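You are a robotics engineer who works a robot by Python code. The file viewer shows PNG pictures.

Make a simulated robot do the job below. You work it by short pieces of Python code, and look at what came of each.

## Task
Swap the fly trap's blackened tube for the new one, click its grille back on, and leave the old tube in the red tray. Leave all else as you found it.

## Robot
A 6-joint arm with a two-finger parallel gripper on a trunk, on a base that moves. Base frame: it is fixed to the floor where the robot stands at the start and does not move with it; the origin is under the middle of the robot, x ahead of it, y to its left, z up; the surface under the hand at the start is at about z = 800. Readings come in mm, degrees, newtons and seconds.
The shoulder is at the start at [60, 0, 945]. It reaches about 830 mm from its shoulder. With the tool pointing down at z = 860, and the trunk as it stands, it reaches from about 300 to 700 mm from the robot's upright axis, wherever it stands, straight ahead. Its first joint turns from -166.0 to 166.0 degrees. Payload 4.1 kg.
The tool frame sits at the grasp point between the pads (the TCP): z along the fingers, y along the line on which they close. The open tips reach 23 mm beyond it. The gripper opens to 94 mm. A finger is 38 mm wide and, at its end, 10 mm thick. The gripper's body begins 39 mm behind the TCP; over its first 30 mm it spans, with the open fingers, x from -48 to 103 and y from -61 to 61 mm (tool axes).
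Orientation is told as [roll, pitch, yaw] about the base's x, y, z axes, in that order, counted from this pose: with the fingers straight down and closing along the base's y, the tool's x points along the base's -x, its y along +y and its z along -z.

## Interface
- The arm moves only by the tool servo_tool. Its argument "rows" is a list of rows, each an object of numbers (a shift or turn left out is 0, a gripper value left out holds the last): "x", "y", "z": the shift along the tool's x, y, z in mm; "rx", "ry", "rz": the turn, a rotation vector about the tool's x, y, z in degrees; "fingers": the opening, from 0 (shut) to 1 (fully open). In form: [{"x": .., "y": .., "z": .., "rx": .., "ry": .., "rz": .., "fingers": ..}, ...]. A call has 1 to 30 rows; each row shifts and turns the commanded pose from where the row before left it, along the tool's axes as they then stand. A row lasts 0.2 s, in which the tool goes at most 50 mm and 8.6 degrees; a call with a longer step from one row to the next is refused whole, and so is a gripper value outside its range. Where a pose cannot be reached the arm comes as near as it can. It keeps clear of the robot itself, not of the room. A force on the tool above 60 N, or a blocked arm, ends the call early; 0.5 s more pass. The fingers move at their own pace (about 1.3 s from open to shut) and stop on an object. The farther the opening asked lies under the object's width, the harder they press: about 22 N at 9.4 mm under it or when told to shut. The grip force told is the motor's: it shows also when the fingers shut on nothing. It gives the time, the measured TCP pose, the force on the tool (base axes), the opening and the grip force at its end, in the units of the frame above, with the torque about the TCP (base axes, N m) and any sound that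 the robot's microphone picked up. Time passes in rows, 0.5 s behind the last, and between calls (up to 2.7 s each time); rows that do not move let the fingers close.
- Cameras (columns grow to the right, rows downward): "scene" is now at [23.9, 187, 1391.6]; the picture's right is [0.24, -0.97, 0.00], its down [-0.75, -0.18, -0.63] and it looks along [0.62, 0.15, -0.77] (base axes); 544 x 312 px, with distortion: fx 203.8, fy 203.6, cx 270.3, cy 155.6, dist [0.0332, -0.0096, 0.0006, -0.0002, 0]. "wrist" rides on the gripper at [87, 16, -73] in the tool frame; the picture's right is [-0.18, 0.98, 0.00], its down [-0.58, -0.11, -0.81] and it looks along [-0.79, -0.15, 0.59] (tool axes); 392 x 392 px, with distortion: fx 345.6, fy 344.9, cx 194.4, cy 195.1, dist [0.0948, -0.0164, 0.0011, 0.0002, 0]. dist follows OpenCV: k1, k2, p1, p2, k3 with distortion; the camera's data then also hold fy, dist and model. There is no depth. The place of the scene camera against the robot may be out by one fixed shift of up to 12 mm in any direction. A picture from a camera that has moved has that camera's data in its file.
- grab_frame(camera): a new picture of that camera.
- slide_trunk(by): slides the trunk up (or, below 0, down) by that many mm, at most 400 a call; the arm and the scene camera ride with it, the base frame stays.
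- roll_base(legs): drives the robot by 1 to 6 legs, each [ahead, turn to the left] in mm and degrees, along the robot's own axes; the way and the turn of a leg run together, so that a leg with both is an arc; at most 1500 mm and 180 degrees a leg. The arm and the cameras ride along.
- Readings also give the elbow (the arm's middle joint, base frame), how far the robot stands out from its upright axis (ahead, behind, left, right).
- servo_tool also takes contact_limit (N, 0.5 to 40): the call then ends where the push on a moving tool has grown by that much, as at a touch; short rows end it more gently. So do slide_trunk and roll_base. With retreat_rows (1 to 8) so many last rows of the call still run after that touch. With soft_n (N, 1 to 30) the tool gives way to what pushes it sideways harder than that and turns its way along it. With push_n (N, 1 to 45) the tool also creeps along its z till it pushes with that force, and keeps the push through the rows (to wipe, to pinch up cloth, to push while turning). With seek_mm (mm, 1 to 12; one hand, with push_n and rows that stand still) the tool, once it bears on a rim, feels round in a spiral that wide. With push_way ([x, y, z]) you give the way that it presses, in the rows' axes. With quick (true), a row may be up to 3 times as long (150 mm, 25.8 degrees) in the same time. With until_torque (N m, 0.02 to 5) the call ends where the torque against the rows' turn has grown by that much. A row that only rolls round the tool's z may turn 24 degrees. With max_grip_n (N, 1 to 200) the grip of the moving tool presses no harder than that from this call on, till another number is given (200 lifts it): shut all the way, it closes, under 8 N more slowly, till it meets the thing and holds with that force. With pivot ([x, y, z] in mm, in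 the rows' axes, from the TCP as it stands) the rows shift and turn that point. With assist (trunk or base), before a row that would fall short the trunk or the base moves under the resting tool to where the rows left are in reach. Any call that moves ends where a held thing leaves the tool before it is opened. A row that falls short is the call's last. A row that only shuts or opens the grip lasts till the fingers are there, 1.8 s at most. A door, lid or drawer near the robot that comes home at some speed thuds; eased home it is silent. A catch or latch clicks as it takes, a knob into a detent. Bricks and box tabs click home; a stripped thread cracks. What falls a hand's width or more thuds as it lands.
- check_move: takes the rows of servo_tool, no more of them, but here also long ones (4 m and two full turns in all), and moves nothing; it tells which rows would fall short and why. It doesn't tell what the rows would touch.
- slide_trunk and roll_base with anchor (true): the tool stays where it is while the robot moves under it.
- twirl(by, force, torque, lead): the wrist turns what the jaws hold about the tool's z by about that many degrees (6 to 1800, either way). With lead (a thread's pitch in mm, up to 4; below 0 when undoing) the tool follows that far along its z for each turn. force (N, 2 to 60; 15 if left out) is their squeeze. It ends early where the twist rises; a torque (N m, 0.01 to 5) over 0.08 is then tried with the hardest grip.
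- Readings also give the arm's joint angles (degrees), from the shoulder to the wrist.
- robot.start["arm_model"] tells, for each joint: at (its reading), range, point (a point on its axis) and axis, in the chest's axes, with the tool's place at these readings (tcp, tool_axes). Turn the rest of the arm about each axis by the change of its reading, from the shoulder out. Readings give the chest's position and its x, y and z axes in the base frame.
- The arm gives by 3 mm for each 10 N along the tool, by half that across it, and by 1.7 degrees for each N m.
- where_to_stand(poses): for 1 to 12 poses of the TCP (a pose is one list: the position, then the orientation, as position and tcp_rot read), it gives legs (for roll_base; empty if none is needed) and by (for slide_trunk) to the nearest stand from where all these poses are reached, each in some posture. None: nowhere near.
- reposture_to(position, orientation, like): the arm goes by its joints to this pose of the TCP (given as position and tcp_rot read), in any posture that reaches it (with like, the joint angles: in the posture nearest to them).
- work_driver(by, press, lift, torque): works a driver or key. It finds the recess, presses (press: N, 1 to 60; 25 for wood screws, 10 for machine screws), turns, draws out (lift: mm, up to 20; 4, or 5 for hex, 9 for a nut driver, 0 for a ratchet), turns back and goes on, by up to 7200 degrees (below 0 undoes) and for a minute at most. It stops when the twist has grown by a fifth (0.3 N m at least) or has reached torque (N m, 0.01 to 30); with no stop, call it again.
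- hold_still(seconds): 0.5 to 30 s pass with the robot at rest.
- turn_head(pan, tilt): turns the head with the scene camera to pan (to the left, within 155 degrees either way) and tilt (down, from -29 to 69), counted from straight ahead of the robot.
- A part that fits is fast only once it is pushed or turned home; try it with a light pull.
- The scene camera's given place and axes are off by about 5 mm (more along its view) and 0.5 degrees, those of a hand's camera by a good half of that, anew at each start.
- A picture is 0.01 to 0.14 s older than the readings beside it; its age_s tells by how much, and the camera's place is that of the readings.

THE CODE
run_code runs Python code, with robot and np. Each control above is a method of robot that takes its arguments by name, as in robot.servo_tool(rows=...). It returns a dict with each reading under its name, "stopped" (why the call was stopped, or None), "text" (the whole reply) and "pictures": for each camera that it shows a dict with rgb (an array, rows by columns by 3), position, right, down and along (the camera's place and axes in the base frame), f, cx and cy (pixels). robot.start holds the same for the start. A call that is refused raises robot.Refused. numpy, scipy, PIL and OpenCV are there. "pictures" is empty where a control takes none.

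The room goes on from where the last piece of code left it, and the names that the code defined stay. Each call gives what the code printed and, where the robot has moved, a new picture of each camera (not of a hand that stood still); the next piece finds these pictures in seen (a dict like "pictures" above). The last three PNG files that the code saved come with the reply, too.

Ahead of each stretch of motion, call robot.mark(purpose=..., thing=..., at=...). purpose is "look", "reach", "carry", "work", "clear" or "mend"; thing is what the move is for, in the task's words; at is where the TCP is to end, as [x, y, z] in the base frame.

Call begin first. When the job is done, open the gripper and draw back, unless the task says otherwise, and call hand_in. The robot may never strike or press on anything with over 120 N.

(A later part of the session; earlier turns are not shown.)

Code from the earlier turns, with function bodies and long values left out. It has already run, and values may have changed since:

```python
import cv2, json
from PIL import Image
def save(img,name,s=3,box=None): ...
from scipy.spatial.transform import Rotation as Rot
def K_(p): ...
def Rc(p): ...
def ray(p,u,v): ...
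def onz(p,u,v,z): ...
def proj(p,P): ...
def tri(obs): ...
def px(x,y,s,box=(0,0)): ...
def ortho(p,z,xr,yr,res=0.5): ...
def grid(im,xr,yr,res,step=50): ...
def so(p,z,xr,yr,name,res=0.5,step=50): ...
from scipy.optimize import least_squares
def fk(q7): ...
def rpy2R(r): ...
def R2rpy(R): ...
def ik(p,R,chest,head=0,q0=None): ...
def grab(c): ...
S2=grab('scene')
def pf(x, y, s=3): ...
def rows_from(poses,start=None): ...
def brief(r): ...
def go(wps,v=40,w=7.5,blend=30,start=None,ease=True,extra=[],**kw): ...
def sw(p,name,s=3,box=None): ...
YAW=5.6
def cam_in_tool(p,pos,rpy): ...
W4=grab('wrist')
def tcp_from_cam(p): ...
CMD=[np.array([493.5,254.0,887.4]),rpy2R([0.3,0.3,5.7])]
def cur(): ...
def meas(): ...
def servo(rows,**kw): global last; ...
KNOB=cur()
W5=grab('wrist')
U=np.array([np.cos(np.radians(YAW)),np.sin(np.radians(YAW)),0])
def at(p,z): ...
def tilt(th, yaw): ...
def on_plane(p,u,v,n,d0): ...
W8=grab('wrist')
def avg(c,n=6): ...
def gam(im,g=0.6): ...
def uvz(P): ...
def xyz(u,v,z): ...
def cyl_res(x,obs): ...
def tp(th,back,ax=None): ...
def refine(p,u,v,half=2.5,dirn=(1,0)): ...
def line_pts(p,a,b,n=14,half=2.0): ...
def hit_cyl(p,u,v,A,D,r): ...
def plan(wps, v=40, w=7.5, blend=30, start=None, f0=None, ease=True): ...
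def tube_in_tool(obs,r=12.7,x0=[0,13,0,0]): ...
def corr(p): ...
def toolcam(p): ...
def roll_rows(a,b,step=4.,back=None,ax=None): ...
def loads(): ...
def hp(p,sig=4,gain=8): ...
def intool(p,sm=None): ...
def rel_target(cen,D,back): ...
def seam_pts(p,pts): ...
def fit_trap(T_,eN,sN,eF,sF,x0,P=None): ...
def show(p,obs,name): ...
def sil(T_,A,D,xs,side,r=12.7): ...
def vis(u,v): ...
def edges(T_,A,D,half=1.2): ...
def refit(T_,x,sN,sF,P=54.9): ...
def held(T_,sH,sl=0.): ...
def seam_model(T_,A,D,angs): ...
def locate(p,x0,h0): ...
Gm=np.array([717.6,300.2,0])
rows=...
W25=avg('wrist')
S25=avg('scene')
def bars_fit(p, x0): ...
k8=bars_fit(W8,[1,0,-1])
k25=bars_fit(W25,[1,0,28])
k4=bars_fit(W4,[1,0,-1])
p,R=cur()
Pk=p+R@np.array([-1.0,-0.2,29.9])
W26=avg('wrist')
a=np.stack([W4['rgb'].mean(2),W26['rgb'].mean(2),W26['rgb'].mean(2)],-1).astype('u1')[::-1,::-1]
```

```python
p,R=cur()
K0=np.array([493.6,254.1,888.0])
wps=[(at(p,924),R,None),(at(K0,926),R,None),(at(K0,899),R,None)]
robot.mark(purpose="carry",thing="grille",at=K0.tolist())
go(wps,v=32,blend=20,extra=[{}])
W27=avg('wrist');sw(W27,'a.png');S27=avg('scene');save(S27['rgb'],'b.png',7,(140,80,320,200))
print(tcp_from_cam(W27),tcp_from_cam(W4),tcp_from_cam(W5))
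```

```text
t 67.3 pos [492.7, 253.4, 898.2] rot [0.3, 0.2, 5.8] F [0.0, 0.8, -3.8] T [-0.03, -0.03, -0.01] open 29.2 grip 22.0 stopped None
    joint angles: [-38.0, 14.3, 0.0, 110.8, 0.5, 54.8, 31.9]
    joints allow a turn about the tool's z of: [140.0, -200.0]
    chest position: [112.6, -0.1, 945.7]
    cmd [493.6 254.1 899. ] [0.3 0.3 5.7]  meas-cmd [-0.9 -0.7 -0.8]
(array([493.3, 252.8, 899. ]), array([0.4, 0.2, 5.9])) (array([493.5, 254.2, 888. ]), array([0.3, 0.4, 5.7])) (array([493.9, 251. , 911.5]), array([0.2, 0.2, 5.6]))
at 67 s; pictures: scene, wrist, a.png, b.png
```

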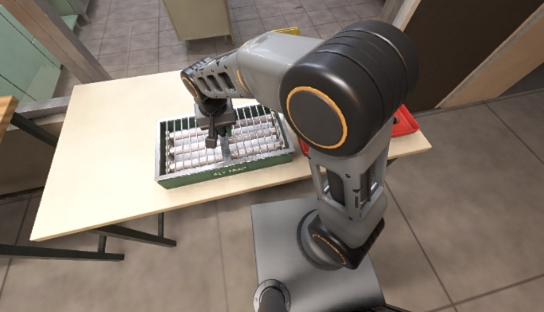

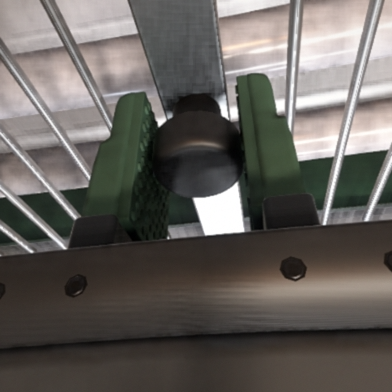

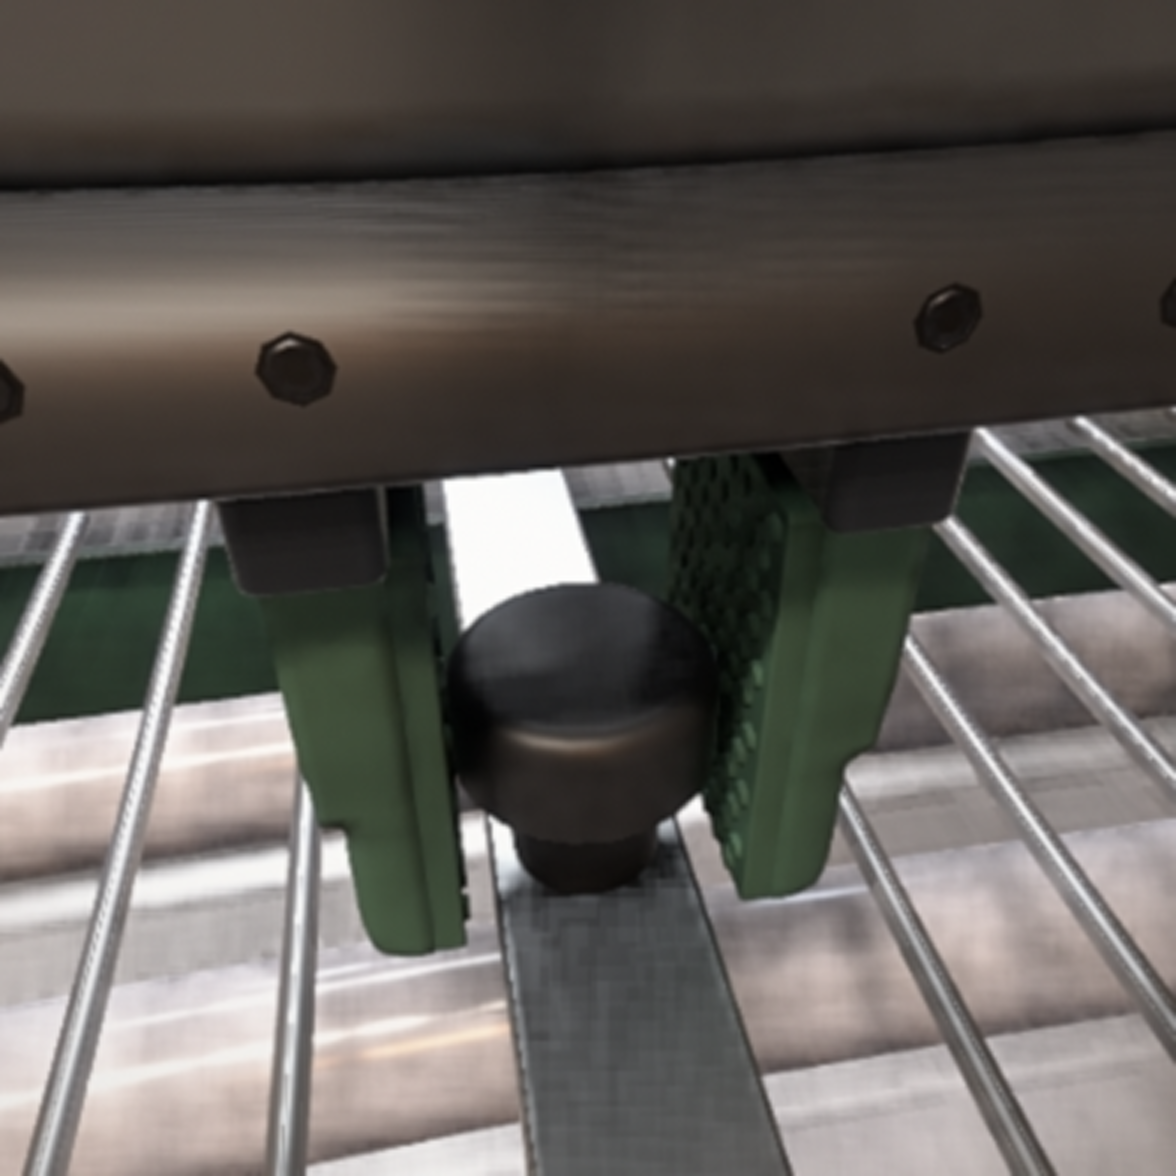

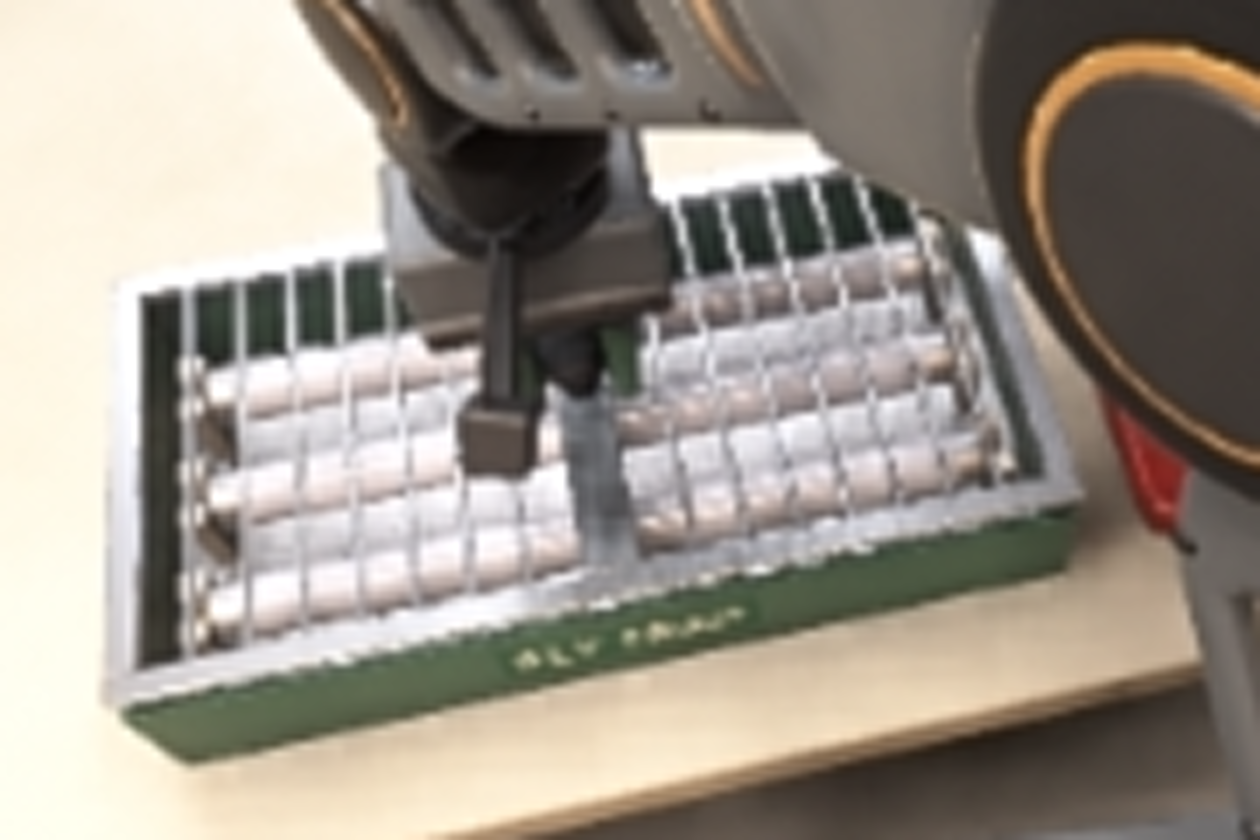

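```python
p,R=cur()
R2=Rot.from_euler('z',-0.1,degrees=True).as_matrix()@R
q=p+np.array([0.6,0.9,0])
robot.mark(purpose="work",thing="grille",at=at(q,887).tolist())
poses=[(at(q,z),R2,None) for z in (896.5,894,892,890.5,889.3,888.1,887,886,885,884)]
r=servo(rows_from(poses)+[{},{}],contact_limit=16)
W28=avg('wrist');sw(W28,'a.png');S28=avg('scene');save(S28['rgb'],'b.png',7,(140,80,320,200))
```

```text
t 69.8 pos [494.6, 256.5, 890.7] rot [0.6, 0.2, 6.0] F [-0.4, -1.0, -1.9] T [0.15, 0.02, -0.02] open 29.2 grip 22.1 stopped stopped in row 10: the force on the tool changed by as much as was asked; the commanded pose now lies on the row's line, as far along as the tool got
    joint angles: [-38.1, 15.3, 0.0, 110.9, 0.7, 53.6, 31.8]
    joints allow a turn about the tool's z of: [140.0, -200.0]
    chest position: [112.4, -0.3, 945.6]
    stopped in row 10: the force on the tool changed by as much as was asked; the commanded pose now lies on the row's line, as far along as the tool got
    cmd [494.6 256.5 890.7] [0.6 0.2 6. ]  meas-cmd [0. 0. 0.]
at 70 s; pictures: scene, wrist, a.png, b.png
```

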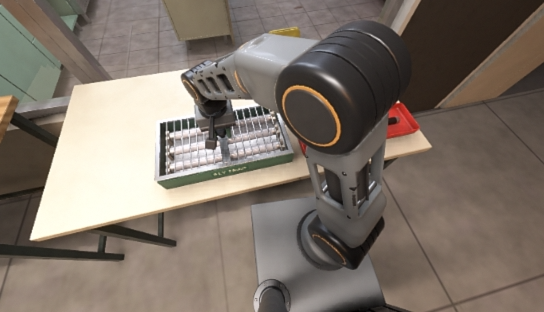

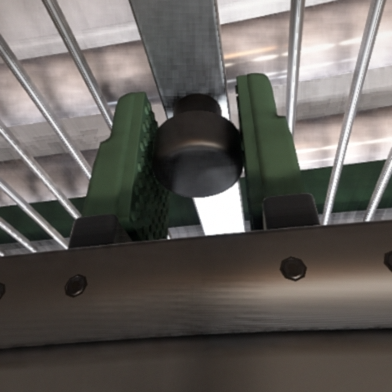

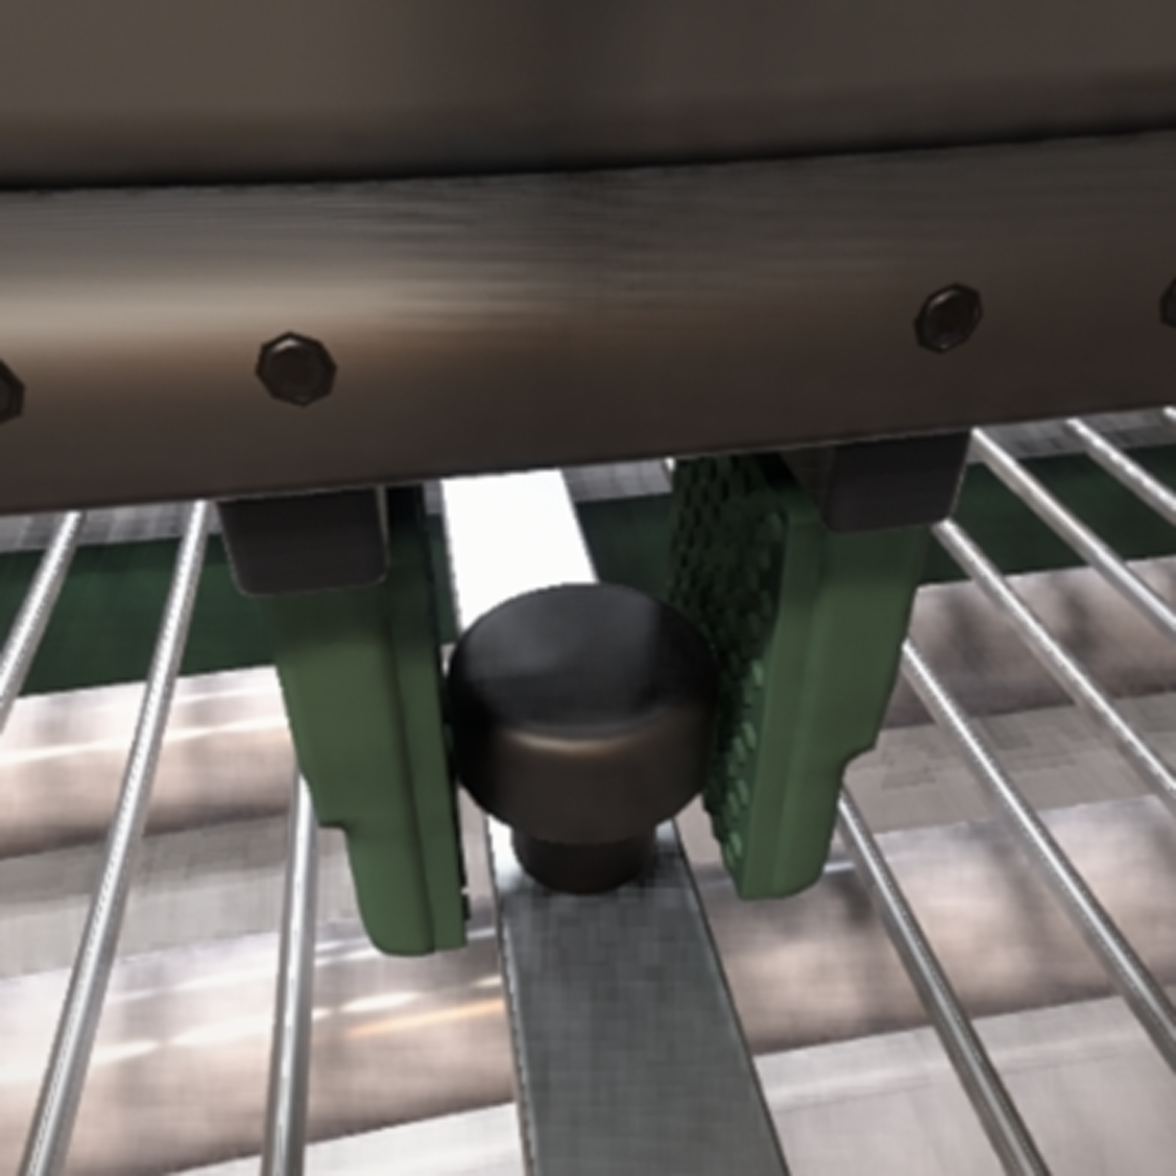

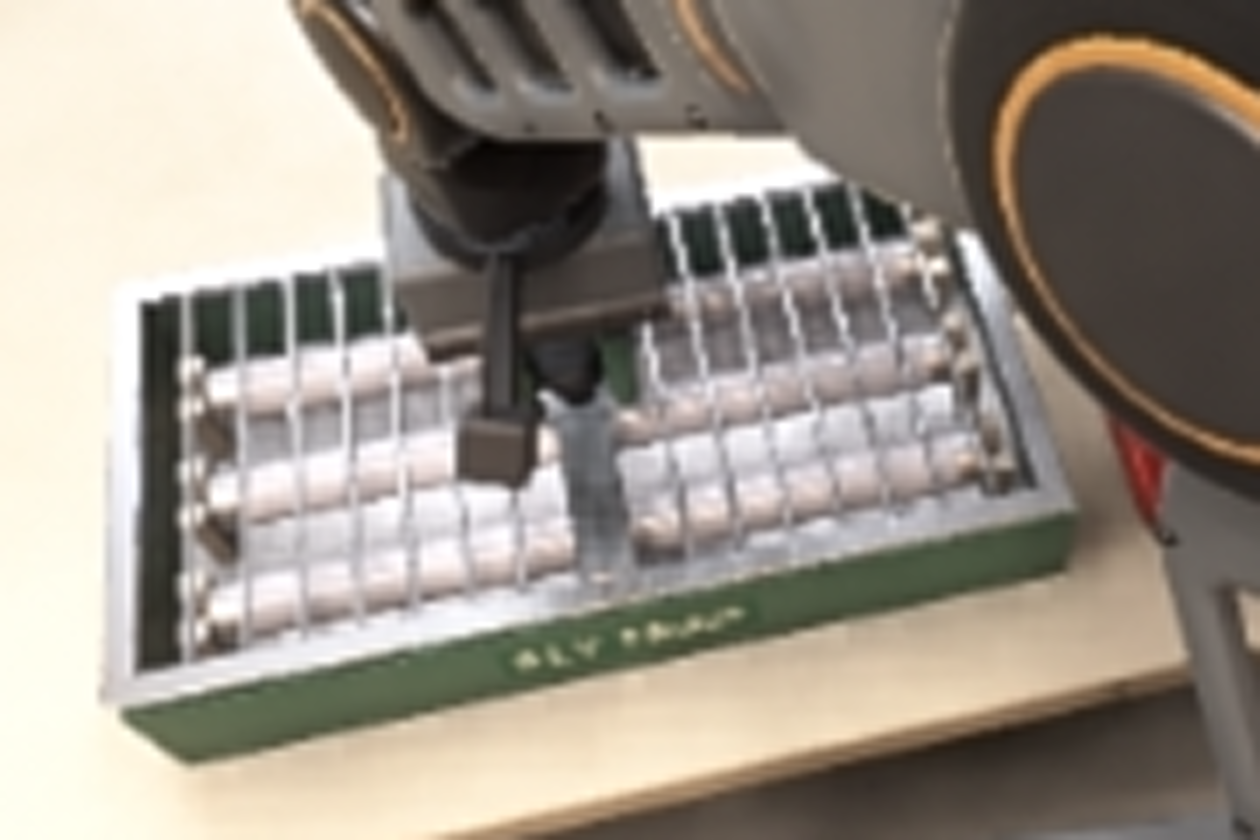

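```python
S28=avg('scene',12)
a=np.vstack([np.hstack([gam(q['rgb'],1.5)[115:195,150:200],gam(q['rgb'],1.5)[95:175,250:300]]) for q in (S2,S28)])
save(a,'a.png',9)
print(tcp_from_cam(W28))
# tubes under the grille, seated picture against now
for p in (W4,W27,W28):
    T_=toolcam(p);g=p['rgb'].astype('f4').mean(2)[::-1,::-1];out=[]
    for x,y0,y1 in ((30,205,245),(75,205,240),(345,170,210),(375,170,210)):
        col=g[y0:y1,x-1:x+2].mean(1);d=np.diff(col);i=np.argmax(d);w=np.clip(d[max(i-2,0):i+3],0,None);y=y0+.5+(np.arange(max(i-2,0),max(i-2,0)+len(w))*w).sum()/w.sum();out.append(round(float(y),2))
    print(out)
# bars in the scene picture
for q in (S2,S28):
    im=ortho(q,859,(380,600),(40,460),0.5)
    Image.fromarray(grid(im,(380,600),(40,460),0.5)).save('b.png' if q is S2 else 'c.png')
```

```text
(array([496. , 255.8, 891.8]), array([0.5, 0.1, 5.8]))
[221.39, 216.03, 183.78, 180.05]
[238.39, 232.65, 199.14, 186.11]
[228.97, 223.21, 190.31, 186.47]
at 70 s; pictures: a.png, b.png, c.png
```

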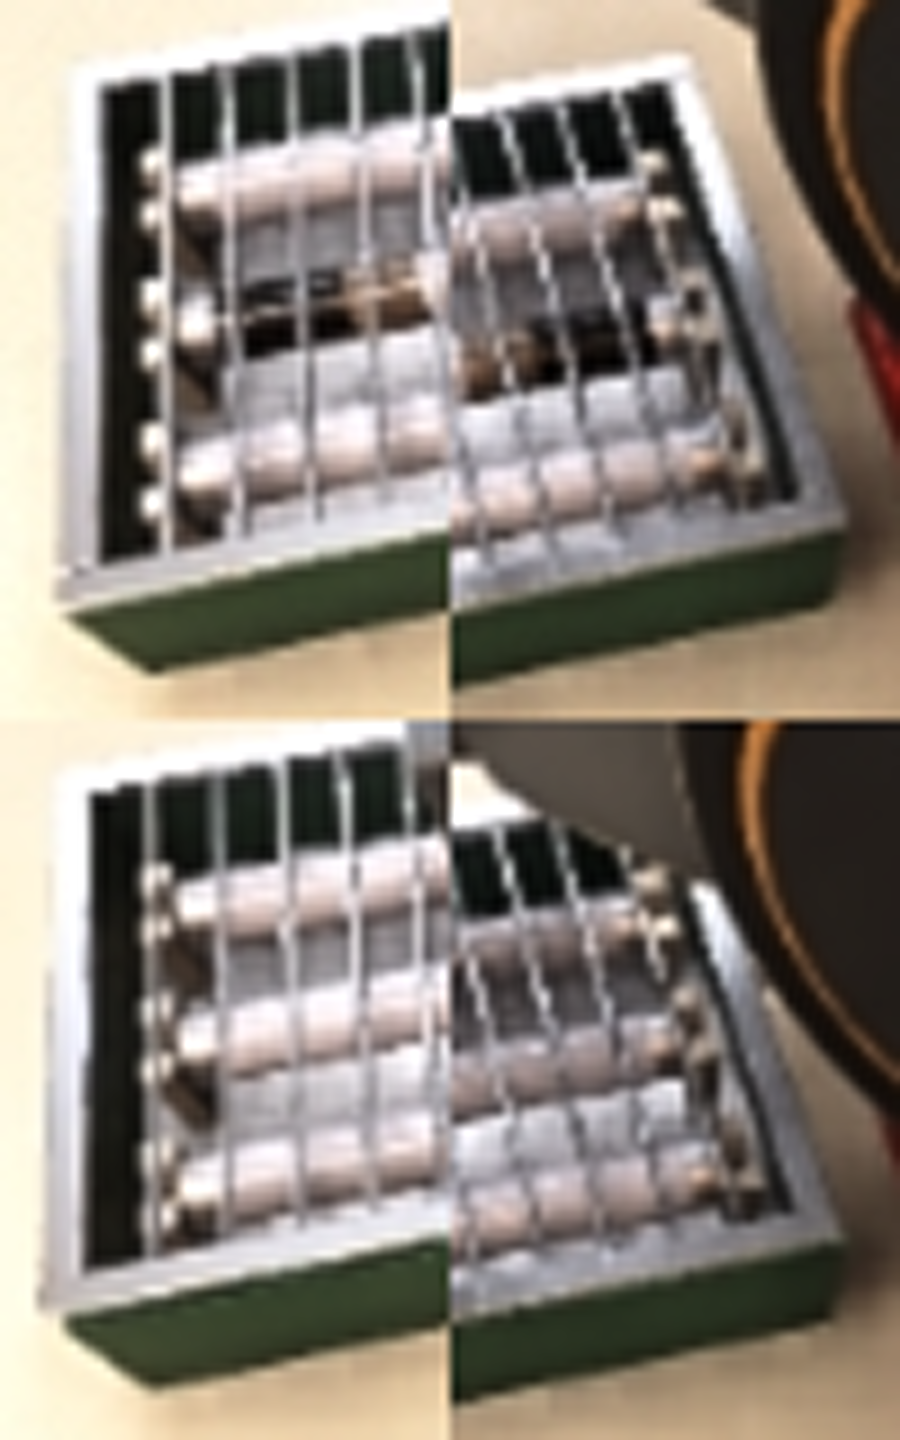

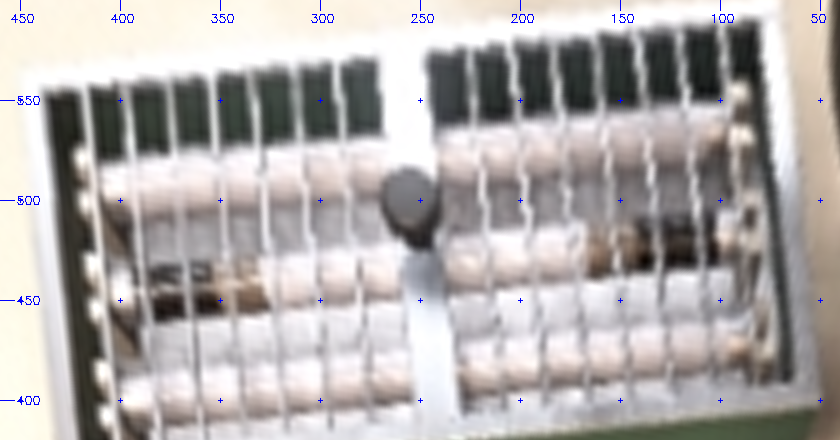

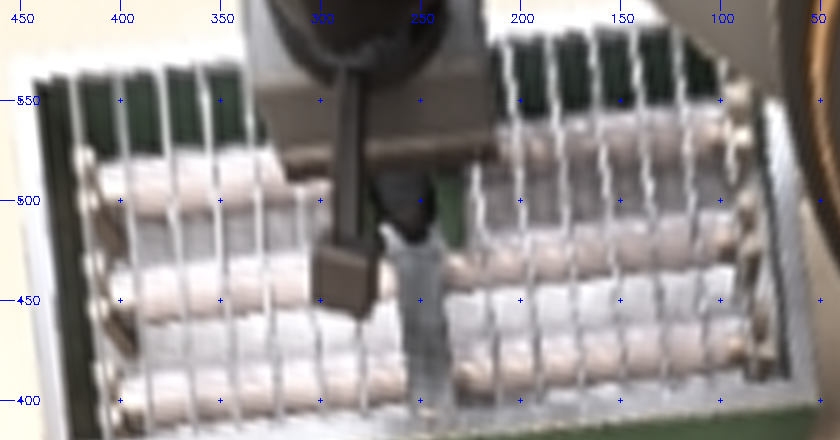

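```python
CMD[0],CMD[1]=meas();p,R=cur()
d=np.array([-1.7,-2.8,-1.2])
R3=Rot.from_euler('xz',[-0.15,-0.1],degrees=True).as_matrix()@R
robot.mark(purpose="mend",thing="grille",at=(p+d).tolist())
r=servo(rows_from([(p+d*k/4,R3,None) for k in range(1,5)])+[{},{}],contact_limit=8)
W29=avg('wrist');S29=avg('scene',12)
a=np.vstack([np.hstack([gam(q['rgb'],1.5)[115:195,150:200],gam(q['rgb'],1.5)[95:175,250:300]]) for q in (S2,S29)])
save(a,'a.png',9)
def tuberows(p):
    g=p['rgb'].astype('f4').mean(2)[::-1,::-1];out=[]
    for x,y0,y1 in ((30,205,245),(75,205,240),(345,170,210),(375,170,210)):
        col=g[y0:y1,x-1:x+2].mean(1);d=np.diff(col);i=np.argmax(d);w=np.clip(d[max(i-2,0):i+3],0,None);out.append(round(float(y0+.5+(np.arange(max(i-2,0),max(i-2,0)+len(w))*w).sum()/w.sum()),2))
    return out
print(tuberows(W4),tuberows(W29),tcp_from_cam(W29))
```

```text
t 71.2 pos [493.4, 252.5, 888.7] rot [0.0, 0.1, 5.5] F [2.1, 1.6, -3.4] T [-0.04, -0.08, 0.07] open 29.2 grip 22.0 stopped None
    mean force: [2.01, 2.12, -2.87]
    joint angles: [-38.2, 15.1, 0.0, 111.4, 0.1, 53.6, 32.6]
    joints allow a turn about the tool's z of: [140.0, -200.0]
    chest position: [112.6, -0.0, 945.7]
    cmd [492.9 253.7 889.5] [0.5 0.2 5.9]  meas-cmd [ 0.5 -1.2 -0.8]
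[221.39, 216.03, 183.78, 180.05] [224.26, 219.18, 188.15, 184.5] (array([493.1, 253.4, 889. ]), array([-0.2,  0.1,  5.5]))
at 71 s; pictures: scene, wrist, a.png
```

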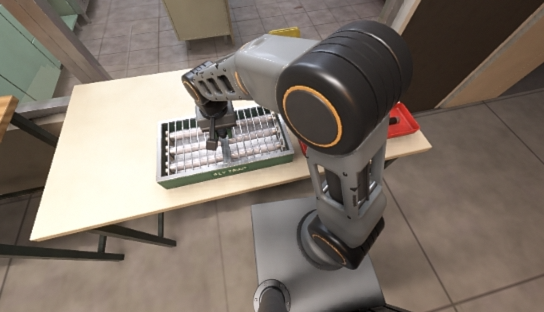

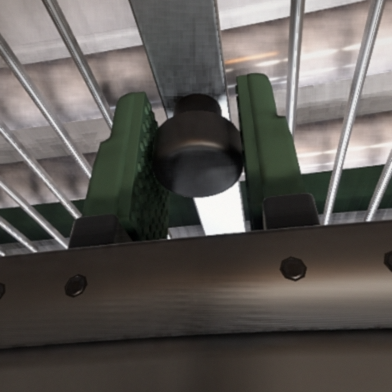

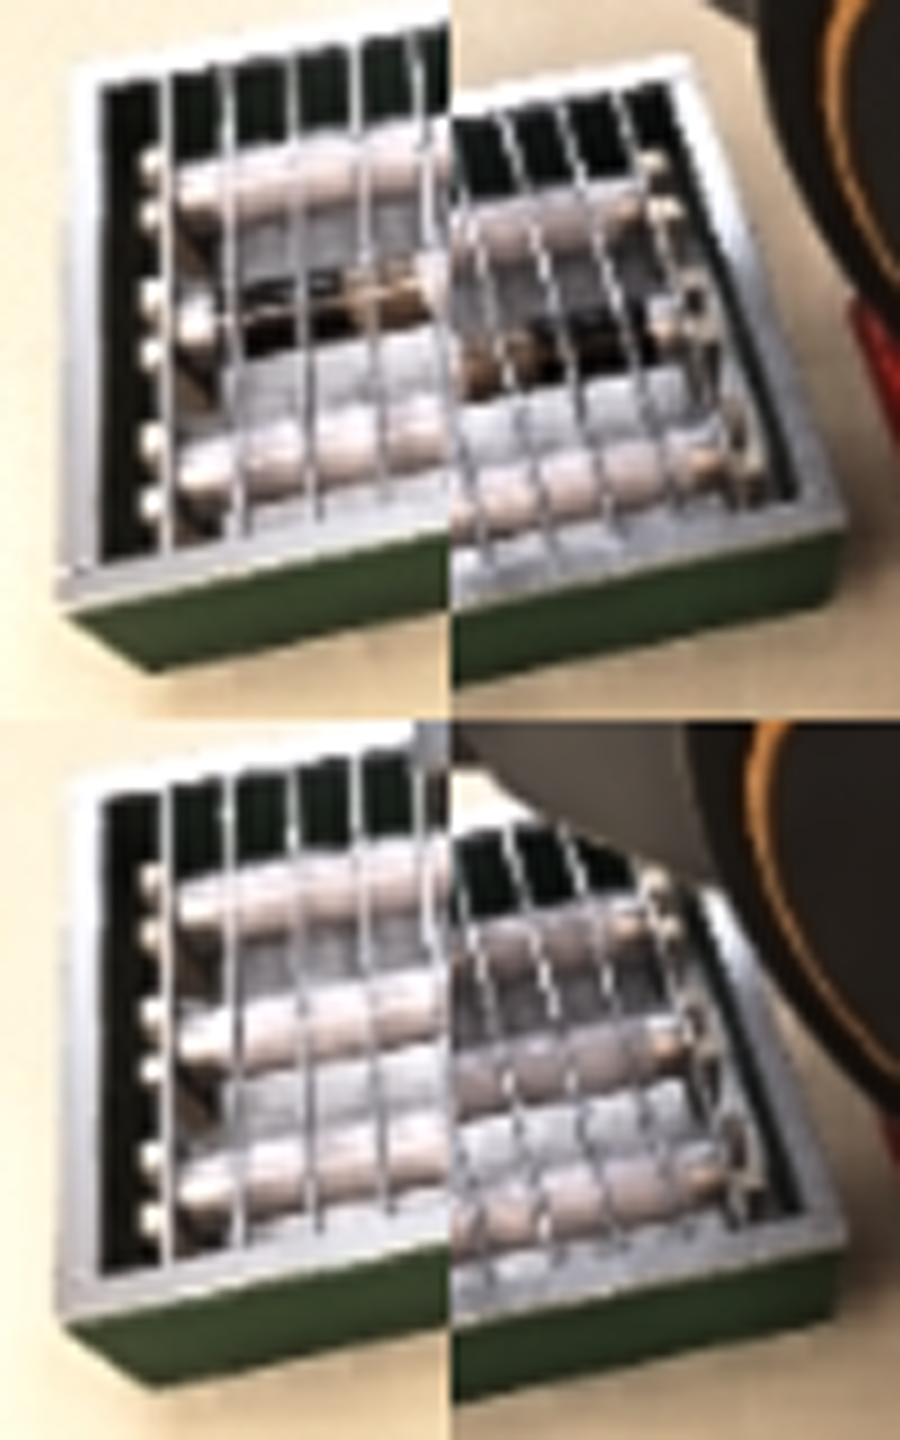

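```python
p,R=cur()
robot.mark(purpose="work",thing="grille",at=[493.5,254,887])
R4=Rot.from_euler('x',-0.1,degrees=True).as_matrix()@R
r=servo(rows_from([(p+np.array([0.3,0.3,-h]),R4,None) for h in (1,2,3,4,5,6)])+[{},{}],contact_limit=20)
W30=avg('wrist');S30=avg('scene',12)
print(tuberows(W4),tuberows(W30),tcp_from_cam(W30))
```

```text
t 73.0 pos [493.7, 253.5, 886.5] rot [0.0, 0.0, 5.4] F [2.3, 2.9, 4.7] T [-0.13, -0.01, 0.07] open 29.2 grip 22.3 stopped None
    mean force: [3.02, 3.37, 5.16]
    joint angles: [-38.2, 15.5, 0.0, 111.3, 0.0, 53.3, 32.8]
    joints allow a turn about the tool's z of: [140.0, -200.0]
    chest position: [112.4, -0.1, 945.8]
    heard: snap
    cmd [493.2 254.  883.5] [0.4 0.2 5.9]  meas-cmd [ 0.5 -0.5  3. ]
[221.39, 216.03, 183.78, 180.05] [222.32, 217.19, 185.97, 182.33] (array([493.6, 253.7, 888.1]), array([-0.1,  0.1,  5.6]))
at 73 s; pictures: scene, wrist
```

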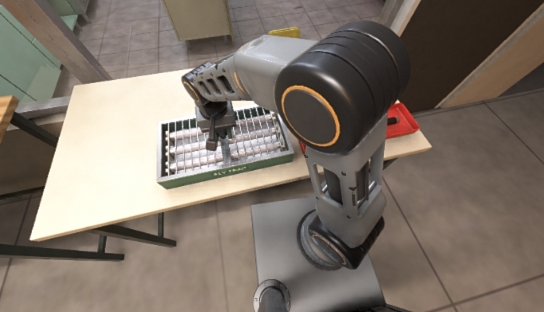

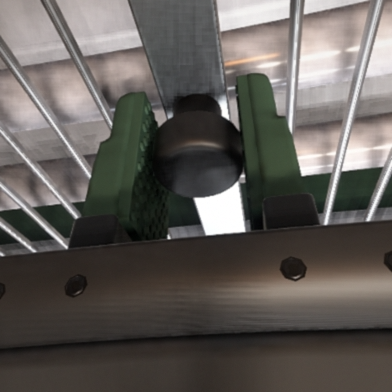

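```python
p,R=cur()
robot.mark(purpose="work",thing="grille",at=[493.6,254,889])
r=servo(rows_from([(p+np.array([0.4,0.4,h]),R,None) for h in (1.5,3,4,5,5.7)])+[{},{}],contact_limit=14)
W31=avg('wrist');print(tuberows(W30),tuberows(W31))
```

```text
t 74.5 pos [493.7, 253.5, 886.5] rot [0.0, 0.1, 5.4] F [0.5, 2.6, -5.7] T [-0.07, -0.06, 0.02] open 29.2 grip 21.8 stopped None
    mean force: [0.15, 3.38, -5.49]
    joint angles: [-38.2, 15.5, 0.0, 111.3, 0.1, 53.4, 32.7]
    joints allow a turn about the tool's z of: [140.0, -200.0]
    chest position: [112.6, 0.1, 945.7]
    cmd [493.6 254.4 889.2] [0.4 0.2 5.9]  meas-cmd [ 0.1 -0.9 -2.7]
[222.32, 217.19, 185.97, 182.33] [222.05, 216.81, 185.42, 182.13]
at 75 s; pictures: scene, wrist
```

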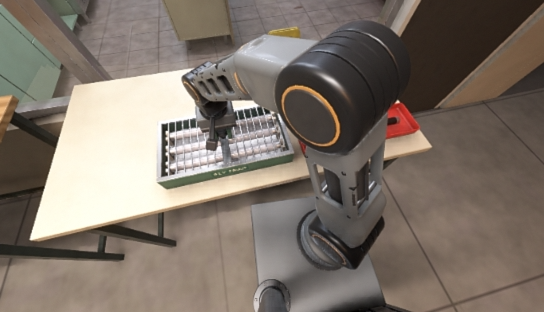

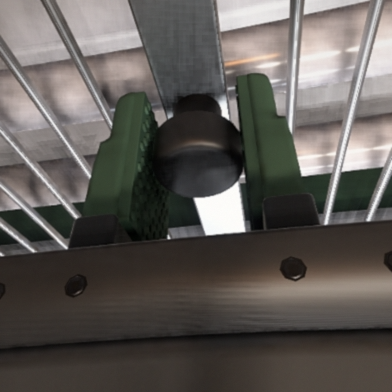

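```python
p,R=cur()
robot.mark(purpose="clear",thing="grille",at=[540,262,1000])
rows=[dict(z=1.5,fingers=1.0),{},{}]
servo(rows)
p,R=cur()
go([(at(p,945),R,None),([540,262,1000],R,None)],v=35,blend=25)
S32=avg('scene',12);W32=avg('wrist')
a=np.vstack([q['rgb'][60:205,140:440] for q in (S2,S32)])
save(a,'a.png',5)
save(avg('scene')['rgb'],'b.png',3)
save(S25['rgb'],'c.png',8,(270,60,430,165))
```

```text
t 76.0 pos [493.3, 251.4, 887.4] rot [0.0, 0.1, 5.4] F [1.5, -0.2, 0.0] T [-0.03, 0.04, -0.03] open 93.8 grip 0.0 stopped None
    mean force: [0.22, -0.16, -0.04]
    joint angles: [-38.1, 15.4, 0.0, 111.4, 0.0, 53.3, 32.7]
    joints allow a turn about the tool's z of: [140.0, -200.0]
    chest position: [112.4, -0.3, 945.7]
    cmd [493.6 254.4 887.7] [0.4 0.2 5.9]  meas-cmd [-0.3 -3.  -0.3]
t 77.5 pos [539.6, 259.9, 1000.2] rot [0.0, 0.1, 5.4] F [-0.5, 0.1, 0.1] T [0.01, 0.0, 0.02] open 93.8 grip 0.1 stopped None
    joint angles: [-35.2, 15.6, 0.0, 90.9, 0.0, 73.8, 29.8]
    joints allow a turn about the tool's z of: [140.0, -200.0]
    chest position: [112.3, -0.3, 945.7]
    cmd [ 540.  262. 1000.] [0.4 0.2 5.9]  meas-cmd [-0.4 -2.1  0.2]
at 77 s; pictures: scene, wrist, a.png, b.png, c.png
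```

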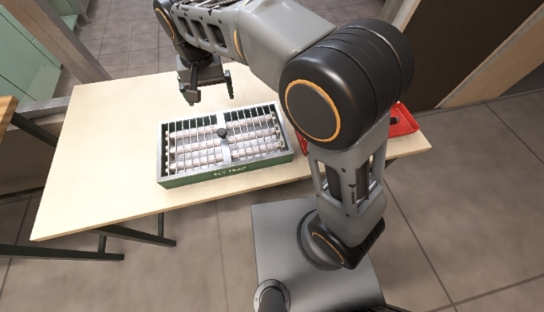

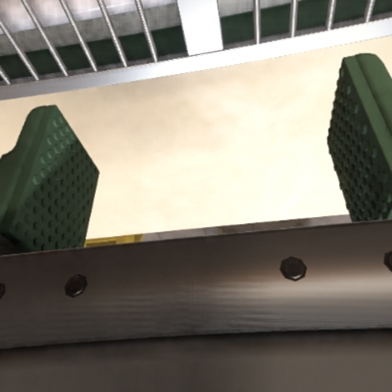

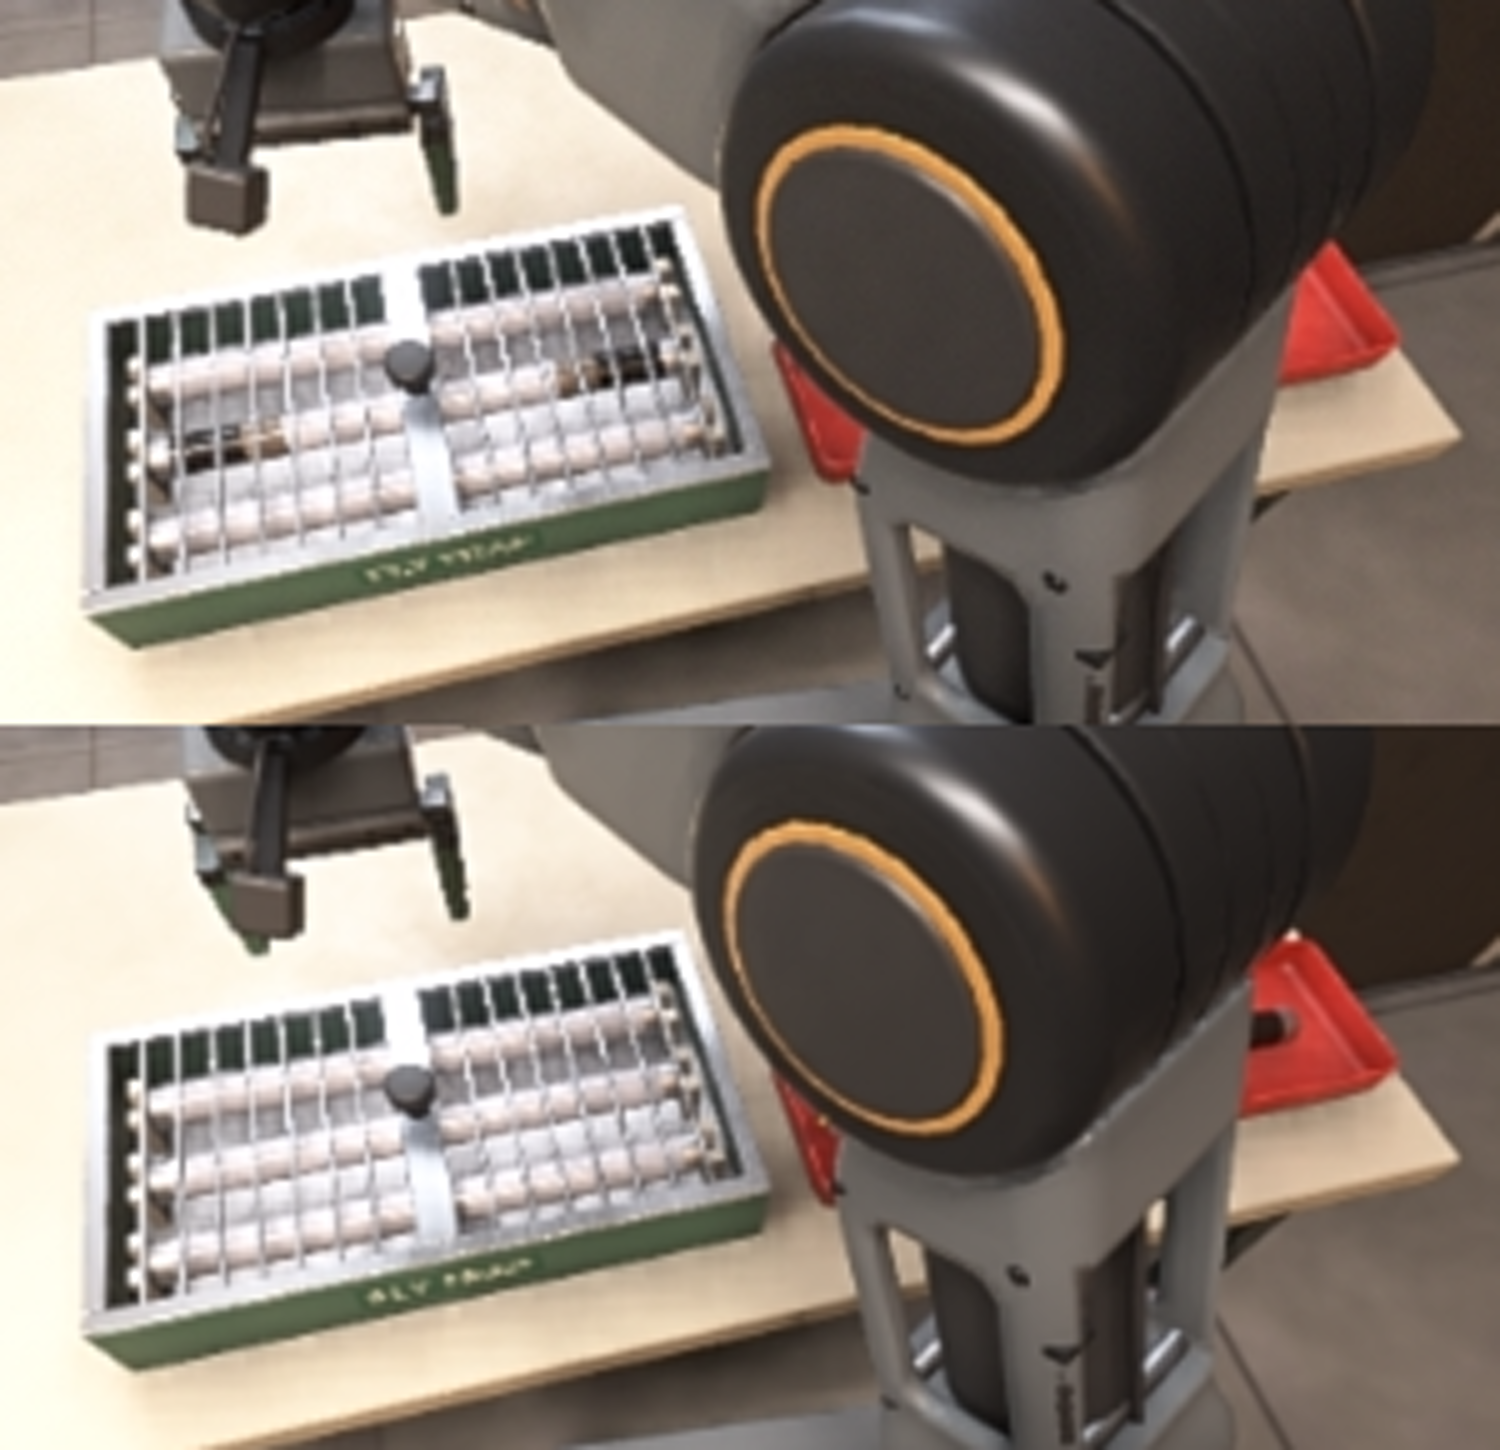

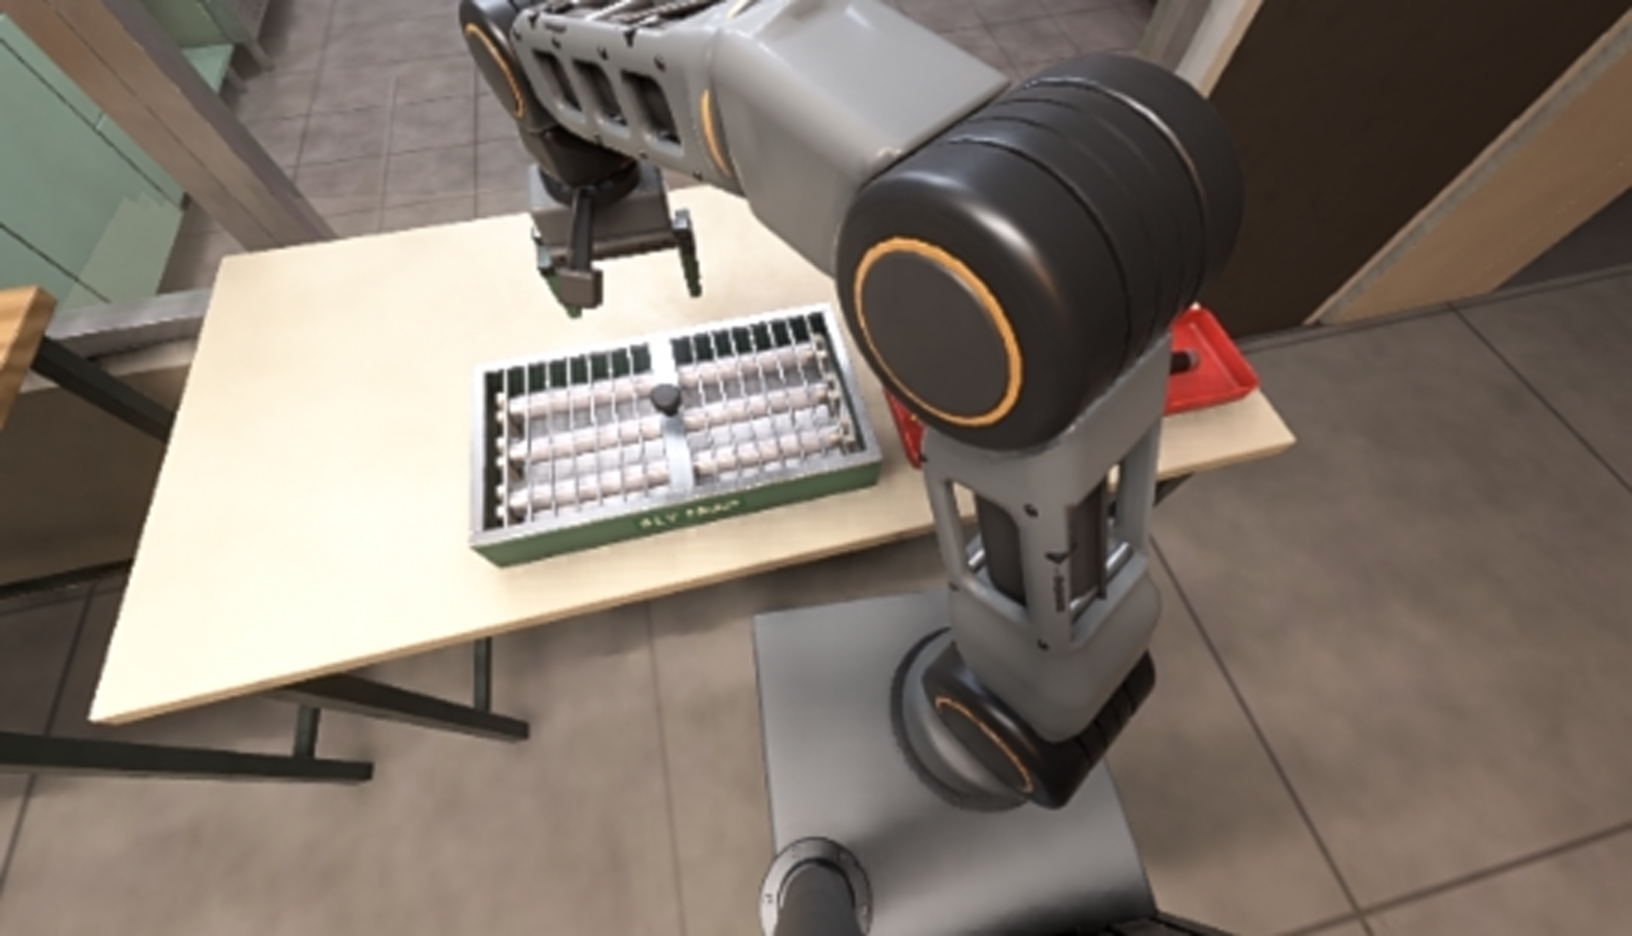

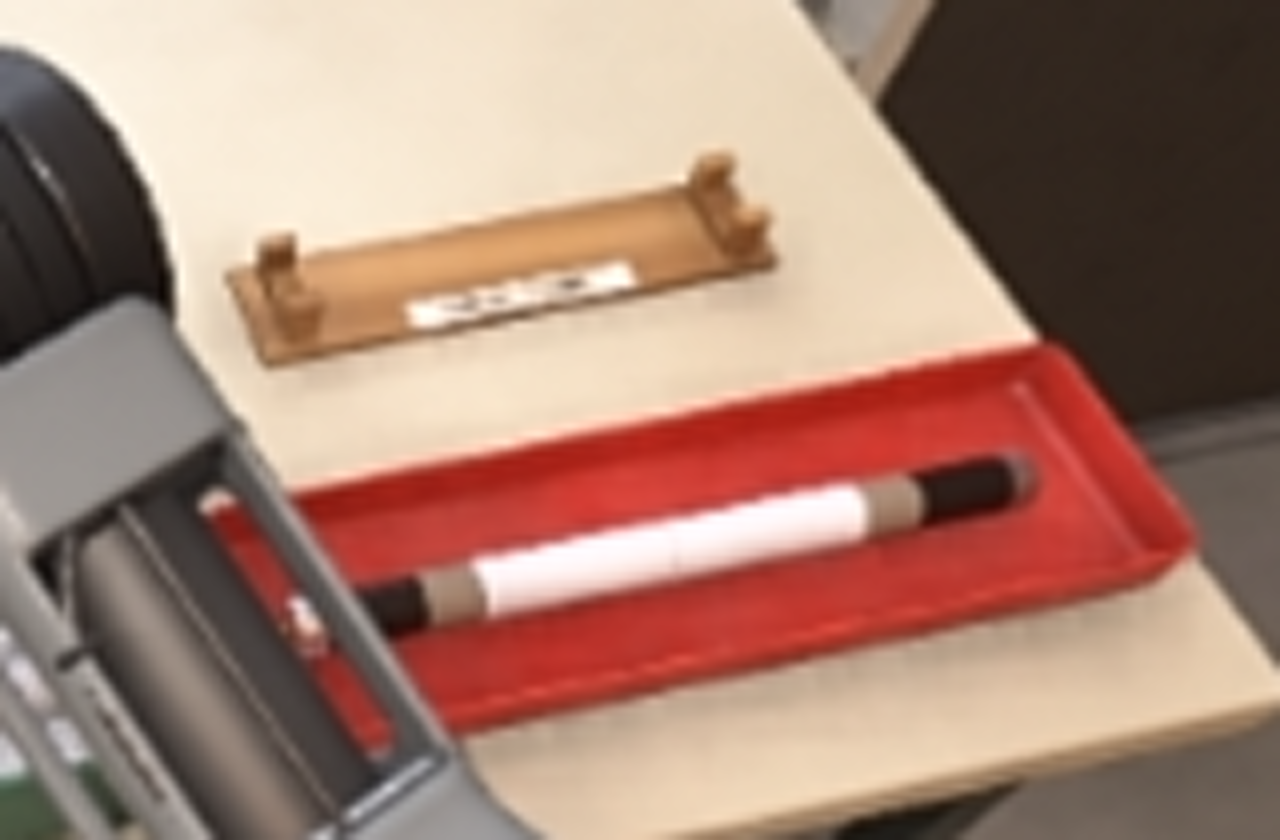

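Request:
hand_in()

```text
Handed in.
```

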